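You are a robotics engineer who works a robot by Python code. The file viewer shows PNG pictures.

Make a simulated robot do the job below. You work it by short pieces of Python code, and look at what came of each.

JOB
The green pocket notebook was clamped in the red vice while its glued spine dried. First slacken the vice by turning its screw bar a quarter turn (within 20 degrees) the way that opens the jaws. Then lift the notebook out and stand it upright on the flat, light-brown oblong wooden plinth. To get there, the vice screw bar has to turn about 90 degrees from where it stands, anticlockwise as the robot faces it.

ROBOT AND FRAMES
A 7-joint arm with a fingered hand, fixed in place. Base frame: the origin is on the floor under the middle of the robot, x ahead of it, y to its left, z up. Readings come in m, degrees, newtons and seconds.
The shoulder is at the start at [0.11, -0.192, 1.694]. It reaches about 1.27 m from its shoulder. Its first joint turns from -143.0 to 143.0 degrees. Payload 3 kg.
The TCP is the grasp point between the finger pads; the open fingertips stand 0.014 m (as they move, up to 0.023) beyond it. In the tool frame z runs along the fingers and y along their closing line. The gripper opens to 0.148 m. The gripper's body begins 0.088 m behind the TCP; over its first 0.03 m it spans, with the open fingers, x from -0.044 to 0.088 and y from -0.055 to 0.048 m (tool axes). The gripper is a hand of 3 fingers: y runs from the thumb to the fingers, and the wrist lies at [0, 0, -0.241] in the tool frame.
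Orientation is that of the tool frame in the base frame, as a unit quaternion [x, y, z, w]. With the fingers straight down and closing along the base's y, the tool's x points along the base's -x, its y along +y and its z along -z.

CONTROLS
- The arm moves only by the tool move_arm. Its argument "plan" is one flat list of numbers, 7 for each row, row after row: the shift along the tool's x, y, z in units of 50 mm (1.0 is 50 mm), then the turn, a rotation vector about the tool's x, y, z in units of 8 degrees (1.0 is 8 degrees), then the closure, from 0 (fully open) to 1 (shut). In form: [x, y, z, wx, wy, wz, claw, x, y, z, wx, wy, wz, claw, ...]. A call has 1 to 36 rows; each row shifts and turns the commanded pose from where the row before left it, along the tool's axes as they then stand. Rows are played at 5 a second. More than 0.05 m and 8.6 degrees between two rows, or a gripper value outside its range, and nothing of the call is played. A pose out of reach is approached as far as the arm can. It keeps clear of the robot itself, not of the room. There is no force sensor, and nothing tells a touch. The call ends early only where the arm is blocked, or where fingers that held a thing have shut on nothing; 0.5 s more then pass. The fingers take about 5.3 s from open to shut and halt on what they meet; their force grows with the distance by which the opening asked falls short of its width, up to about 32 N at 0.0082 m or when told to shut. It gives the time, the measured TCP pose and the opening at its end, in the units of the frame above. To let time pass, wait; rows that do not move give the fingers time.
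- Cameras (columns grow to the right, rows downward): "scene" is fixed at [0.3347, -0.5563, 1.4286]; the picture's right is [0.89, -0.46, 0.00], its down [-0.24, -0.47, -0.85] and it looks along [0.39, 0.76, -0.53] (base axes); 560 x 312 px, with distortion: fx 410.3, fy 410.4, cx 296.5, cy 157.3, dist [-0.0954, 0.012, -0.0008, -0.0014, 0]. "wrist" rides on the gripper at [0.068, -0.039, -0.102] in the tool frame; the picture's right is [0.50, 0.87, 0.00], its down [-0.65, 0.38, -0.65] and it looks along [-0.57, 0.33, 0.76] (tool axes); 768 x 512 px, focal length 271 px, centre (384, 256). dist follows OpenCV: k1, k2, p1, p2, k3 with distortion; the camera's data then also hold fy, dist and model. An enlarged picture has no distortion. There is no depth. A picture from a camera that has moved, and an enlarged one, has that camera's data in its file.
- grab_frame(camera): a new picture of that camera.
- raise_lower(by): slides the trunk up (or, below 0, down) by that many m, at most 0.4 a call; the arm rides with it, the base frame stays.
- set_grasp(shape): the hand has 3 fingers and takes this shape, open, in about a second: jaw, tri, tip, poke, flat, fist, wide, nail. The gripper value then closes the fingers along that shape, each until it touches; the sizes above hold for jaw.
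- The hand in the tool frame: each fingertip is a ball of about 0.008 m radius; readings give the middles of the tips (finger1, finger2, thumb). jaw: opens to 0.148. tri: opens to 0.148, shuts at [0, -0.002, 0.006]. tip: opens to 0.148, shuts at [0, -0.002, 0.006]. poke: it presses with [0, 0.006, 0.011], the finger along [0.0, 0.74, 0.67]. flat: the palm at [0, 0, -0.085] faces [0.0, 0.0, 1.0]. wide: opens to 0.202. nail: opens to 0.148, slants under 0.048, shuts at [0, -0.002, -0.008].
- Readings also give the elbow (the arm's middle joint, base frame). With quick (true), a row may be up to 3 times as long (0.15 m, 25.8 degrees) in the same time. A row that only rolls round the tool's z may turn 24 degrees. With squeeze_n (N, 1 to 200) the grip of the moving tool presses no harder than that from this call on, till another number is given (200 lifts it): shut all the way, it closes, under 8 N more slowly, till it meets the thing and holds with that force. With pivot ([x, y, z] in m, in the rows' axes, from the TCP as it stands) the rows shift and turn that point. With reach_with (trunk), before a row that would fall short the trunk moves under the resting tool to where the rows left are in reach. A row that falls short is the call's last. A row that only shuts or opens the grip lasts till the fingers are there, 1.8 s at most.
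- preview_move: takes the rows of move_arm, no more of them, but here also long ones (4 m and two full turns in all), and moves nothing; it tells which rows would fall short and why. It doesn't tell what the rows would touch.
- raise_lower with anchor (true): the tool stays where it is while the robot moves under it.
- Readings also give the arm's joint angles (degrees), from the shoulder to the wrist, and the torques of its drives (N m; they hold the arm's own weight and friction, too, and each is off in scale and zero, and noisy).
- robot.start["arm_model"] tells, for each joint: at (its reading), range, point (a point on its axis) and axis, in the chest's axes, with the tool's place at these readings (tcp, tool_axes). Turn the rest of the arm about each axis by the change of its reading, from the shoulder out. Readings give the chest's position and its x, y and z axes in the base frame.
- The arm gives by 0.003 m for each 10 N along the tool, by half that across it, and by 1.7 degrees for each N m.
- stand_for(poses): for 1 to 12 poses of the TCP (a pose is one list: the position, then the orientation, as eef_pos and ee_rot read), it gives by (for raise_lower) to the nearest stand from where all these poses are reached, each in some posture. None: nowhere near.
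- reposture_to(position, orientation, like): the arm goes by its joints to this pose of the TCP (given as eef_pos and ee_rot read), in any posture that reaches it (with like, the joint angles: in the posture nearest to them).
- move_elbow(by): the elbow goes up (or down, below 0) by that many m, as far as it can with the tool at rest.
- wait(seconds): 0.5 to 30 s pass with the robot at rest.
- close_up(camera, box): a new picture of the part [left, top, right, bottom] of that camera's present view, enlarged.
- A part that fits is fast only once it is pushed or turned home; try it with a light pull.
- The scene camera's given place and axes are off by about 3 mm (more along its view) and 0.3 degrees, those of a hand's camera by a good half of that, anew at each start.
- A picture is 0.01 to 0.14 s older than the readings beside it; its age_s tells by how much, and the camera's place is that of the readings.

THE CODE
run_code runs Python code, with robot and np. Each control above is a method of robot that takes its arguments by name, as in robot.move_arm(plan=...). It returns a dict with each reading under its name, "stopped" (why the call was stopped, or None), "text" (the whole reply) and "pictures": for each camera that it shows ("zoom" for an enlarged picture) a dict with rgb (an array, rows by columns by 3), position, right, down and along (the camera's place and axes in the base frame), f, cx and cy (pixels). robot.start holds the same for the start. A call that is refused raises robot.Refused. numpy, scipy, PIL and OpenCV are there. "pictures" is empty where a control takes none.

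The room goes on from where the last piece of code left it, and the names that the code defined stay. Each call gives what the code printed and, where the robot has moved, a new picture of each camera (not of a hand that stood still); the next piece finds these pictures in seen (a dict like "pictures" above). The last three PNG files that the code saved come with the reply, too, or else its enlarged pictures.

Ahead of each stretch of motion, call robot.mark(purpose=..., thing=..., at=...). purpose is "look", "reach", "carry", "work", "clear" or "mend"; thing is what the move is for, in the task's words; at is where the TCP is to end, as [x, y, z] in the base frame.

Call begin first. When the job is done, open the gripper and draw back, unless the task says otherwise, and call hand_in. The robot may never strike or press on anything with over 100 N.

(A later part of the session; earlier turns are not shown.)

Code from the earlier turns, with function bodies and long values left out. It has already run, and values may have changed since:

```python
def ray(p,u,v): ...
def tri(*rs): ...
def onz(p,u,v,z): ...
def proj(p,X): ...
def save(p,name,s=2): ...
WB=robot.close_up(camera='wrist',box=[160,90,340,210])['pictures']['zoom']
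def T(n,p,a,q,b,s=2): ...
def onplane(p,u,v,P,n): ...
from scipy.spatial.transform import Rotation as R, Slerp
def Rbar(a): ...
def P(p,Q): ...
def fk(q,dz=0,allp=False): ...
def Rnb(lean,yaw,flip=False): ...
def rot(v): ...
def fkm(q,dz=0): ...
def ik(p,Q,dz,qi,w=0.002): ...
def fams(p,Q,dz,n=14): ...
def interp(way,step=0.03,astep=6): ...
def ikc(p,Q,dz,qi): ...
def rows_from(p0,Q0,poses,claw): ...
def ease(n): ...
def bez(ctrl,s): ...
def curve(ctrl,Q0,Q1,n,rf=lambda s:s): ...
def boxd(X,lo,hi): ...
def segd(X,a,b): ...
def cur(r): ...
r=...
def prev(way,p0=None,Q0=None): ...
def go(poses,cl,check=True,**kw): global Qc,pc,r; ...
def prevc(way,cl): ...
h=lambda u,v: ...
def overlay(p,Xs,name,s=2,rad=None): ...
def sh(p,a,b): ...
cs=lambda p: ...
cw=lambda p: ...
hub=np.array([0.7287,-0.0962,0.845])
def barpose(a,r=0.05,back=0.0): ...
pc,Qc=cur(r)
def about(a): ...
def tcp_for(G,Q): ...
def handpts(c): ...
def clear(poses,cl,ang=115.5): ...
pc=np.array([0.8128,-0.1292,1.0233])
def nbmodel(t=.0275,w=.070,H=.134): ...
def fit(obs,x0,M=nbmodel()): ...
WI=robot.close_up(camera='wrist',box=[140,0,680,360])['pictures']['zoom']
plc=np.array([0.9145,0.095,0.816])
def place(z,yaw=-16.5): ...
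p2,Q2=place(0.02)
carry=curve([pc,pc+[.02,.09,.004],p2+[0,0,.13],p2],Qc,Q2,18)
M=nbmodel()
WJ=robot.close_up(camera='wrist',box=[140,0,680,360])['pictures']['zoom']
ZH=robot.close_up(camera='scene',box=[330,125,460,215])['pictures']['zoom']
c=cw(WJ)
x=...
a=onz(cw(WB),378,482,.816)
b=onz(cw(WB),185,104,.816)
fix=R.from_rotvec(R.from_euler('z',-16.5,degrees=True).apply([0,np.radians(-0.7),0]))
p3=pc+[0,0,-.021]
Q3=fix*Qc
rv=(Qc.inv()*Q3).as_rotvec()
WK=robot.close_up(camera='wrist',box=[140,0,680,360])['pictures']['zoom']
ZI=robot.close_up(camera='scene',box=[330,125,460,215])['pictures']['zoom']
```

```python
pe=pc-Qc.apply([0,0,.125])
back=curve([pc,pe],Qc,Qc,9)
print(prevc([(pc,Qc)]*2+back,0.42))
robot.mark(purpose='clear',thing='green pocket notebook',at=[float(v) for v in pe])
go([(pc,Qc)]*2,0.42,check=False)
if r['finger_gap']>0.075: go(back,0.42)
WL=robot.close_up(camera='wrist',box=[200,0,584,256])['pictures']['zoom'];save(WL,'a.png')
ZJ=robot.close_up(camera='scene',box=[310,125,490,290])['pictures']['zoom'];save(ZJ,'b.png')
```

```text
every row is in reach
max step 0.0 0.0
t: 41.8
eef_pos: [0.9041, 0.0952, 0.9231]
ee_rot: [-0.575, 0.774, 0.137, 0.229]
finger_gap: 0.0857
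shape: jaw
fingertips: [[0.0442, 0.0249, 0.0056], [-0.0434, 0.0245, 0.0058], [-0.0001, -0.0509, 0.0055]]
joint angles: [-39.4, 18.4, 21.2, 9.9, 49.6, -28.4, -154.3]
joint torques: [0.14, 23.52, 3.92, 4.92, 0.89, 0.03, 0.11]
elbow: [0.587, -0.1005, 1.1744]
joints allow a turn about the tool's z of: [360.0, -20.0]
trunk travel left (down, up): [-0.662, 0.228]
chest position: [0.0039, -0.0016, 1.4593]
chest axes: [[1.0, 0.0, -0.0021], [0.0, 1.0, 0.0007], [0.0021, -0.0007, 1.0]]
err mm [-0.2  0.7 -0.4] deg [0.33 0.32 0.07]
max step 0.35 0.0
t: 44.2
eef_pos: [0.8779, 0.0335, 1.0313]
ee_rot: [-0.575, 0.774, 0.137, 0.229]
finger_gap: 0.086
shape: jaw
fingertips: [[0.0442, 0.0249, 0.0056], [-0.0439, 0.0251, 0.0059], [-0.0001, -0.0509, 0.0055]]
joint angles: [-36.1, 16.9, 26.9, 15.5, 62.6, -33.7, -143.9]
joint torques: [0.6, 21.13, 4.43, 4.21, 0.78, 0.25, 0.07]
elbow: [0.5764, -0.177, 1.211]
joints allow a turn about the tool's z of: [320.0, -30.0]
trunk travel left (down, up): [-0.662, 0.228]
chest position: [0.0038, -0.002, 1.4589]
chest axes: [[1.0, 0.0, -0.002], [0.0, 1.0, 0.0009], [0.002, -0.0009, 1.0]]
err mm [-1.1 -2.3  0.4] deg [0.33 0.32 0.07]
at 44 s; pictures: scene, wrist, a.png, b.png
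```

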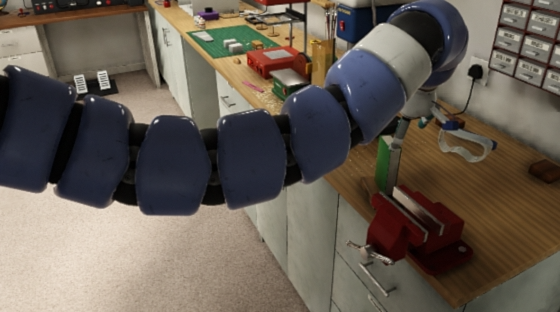

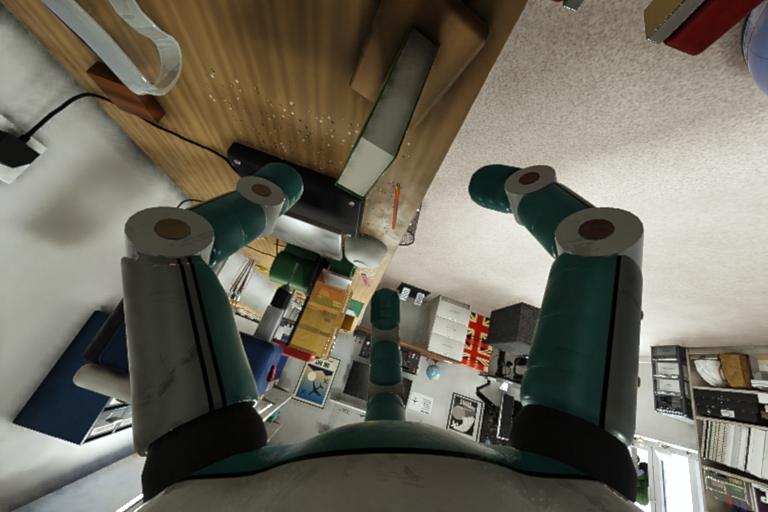

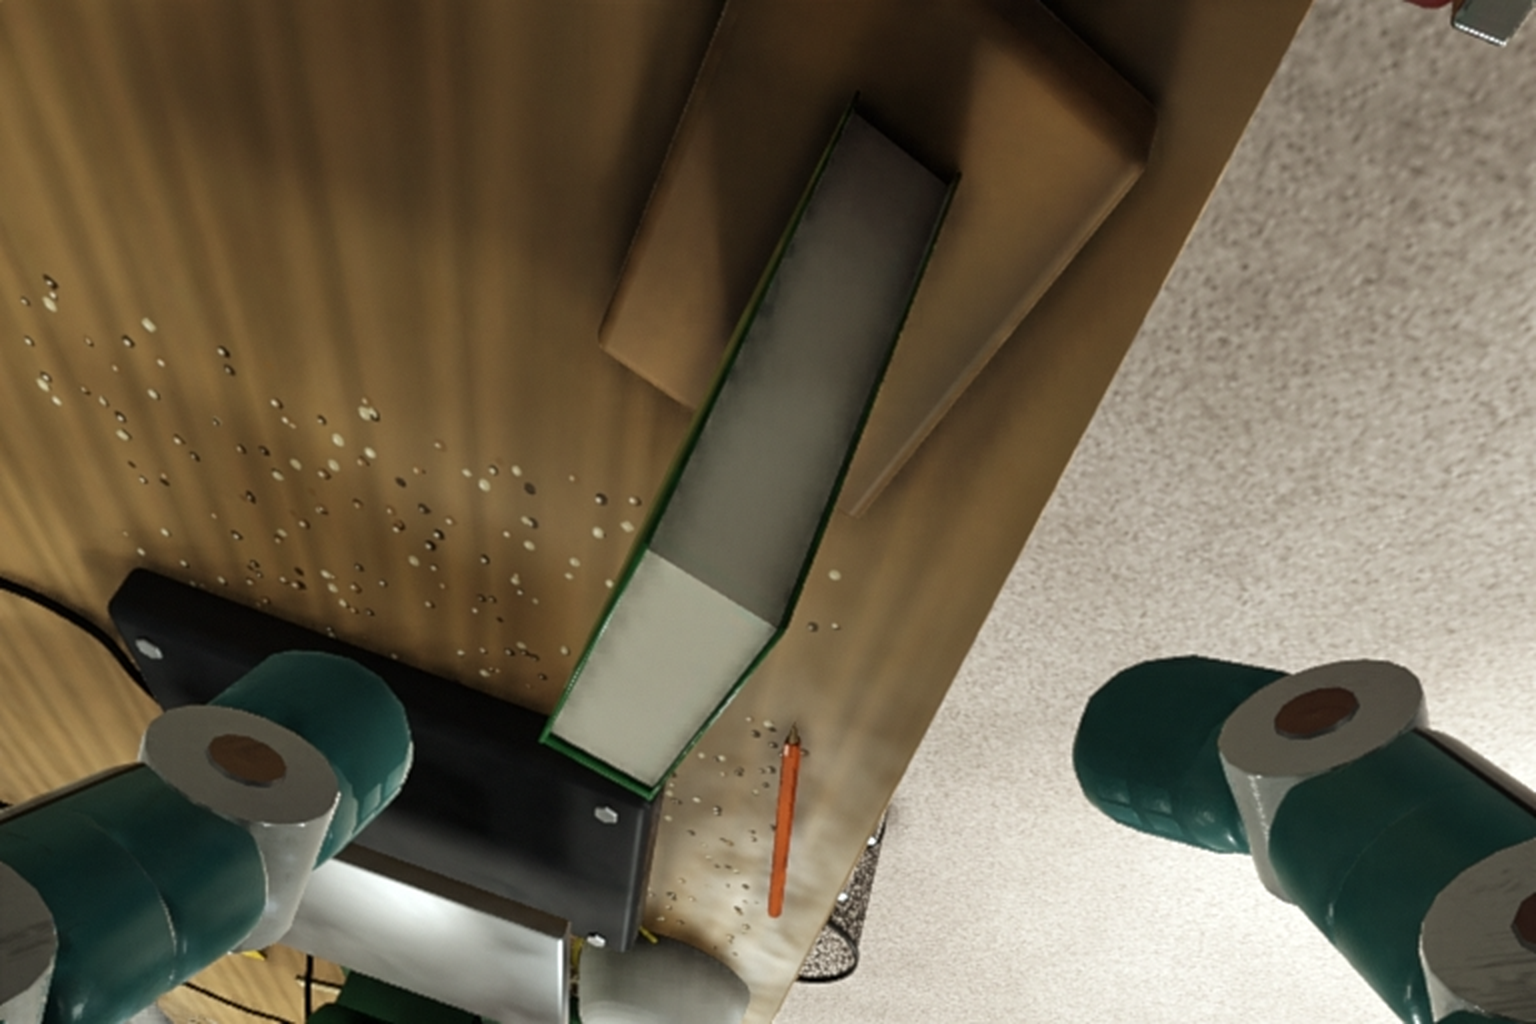

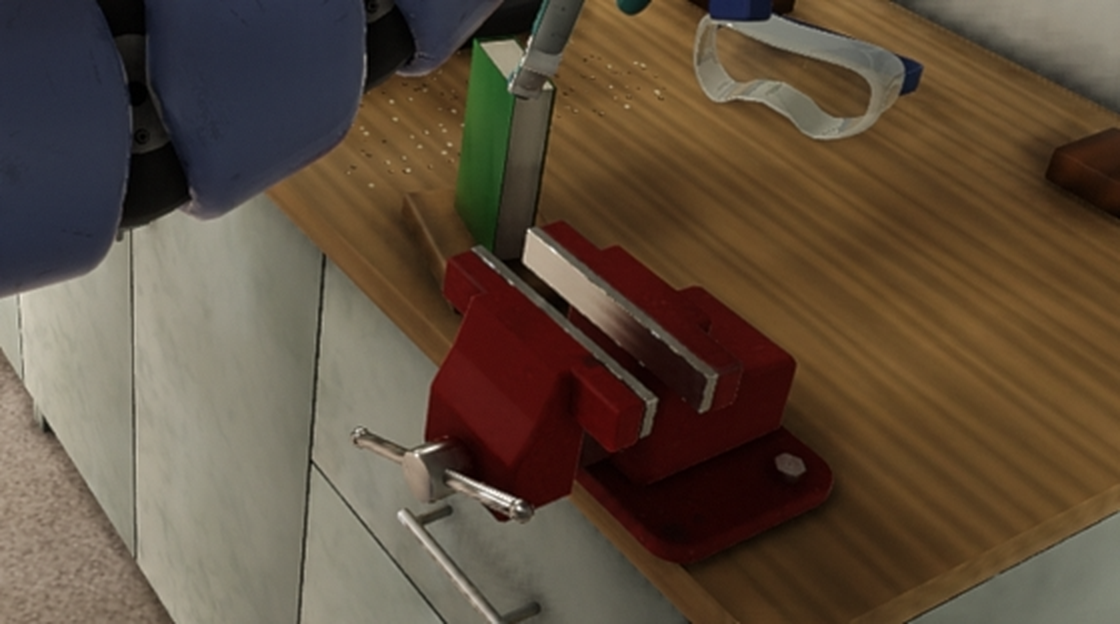

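```python
c=cw(WL);x=fit([(c,'tf+',(652,800)),(c,'tf-',(782,634)),(c,'tr-',(645,546)),(c,'tr+',(540,741)),(c,'bf-',(961,175)),(c,'br-',(857,92))],np.r_[plc,0,0,-.29])
a=onplane(cs(ZJ),*h(361,436),hub,[1,0,0]);b=onplane(cs(ZJ),*h(520,510),hub,[1,0,0]);d=a-b
print('turned',np.degrees(np.arctan2(d[1],d[2]))-30)
pm,Qm=cur(r);tips=Qm.apply(r['fingertips'])+pm
print('tip distance',boxd(R.from_rotvec(x[3:]).inv().apply(tips-x[:3]),[-.014,-.035,0],[.014,.035,.134]))
```

```text
base [0.9126 0.0969 0.8183] rpy [ -0.7  -0.1 -16. ] res 1.0
turned 85.77674229691632
tip distance [0.091  0.0984 0.0871]
at 44 s; pictures: none, as the robot has not moved
```

Request:
hand_in()

```text
Handed in.
```

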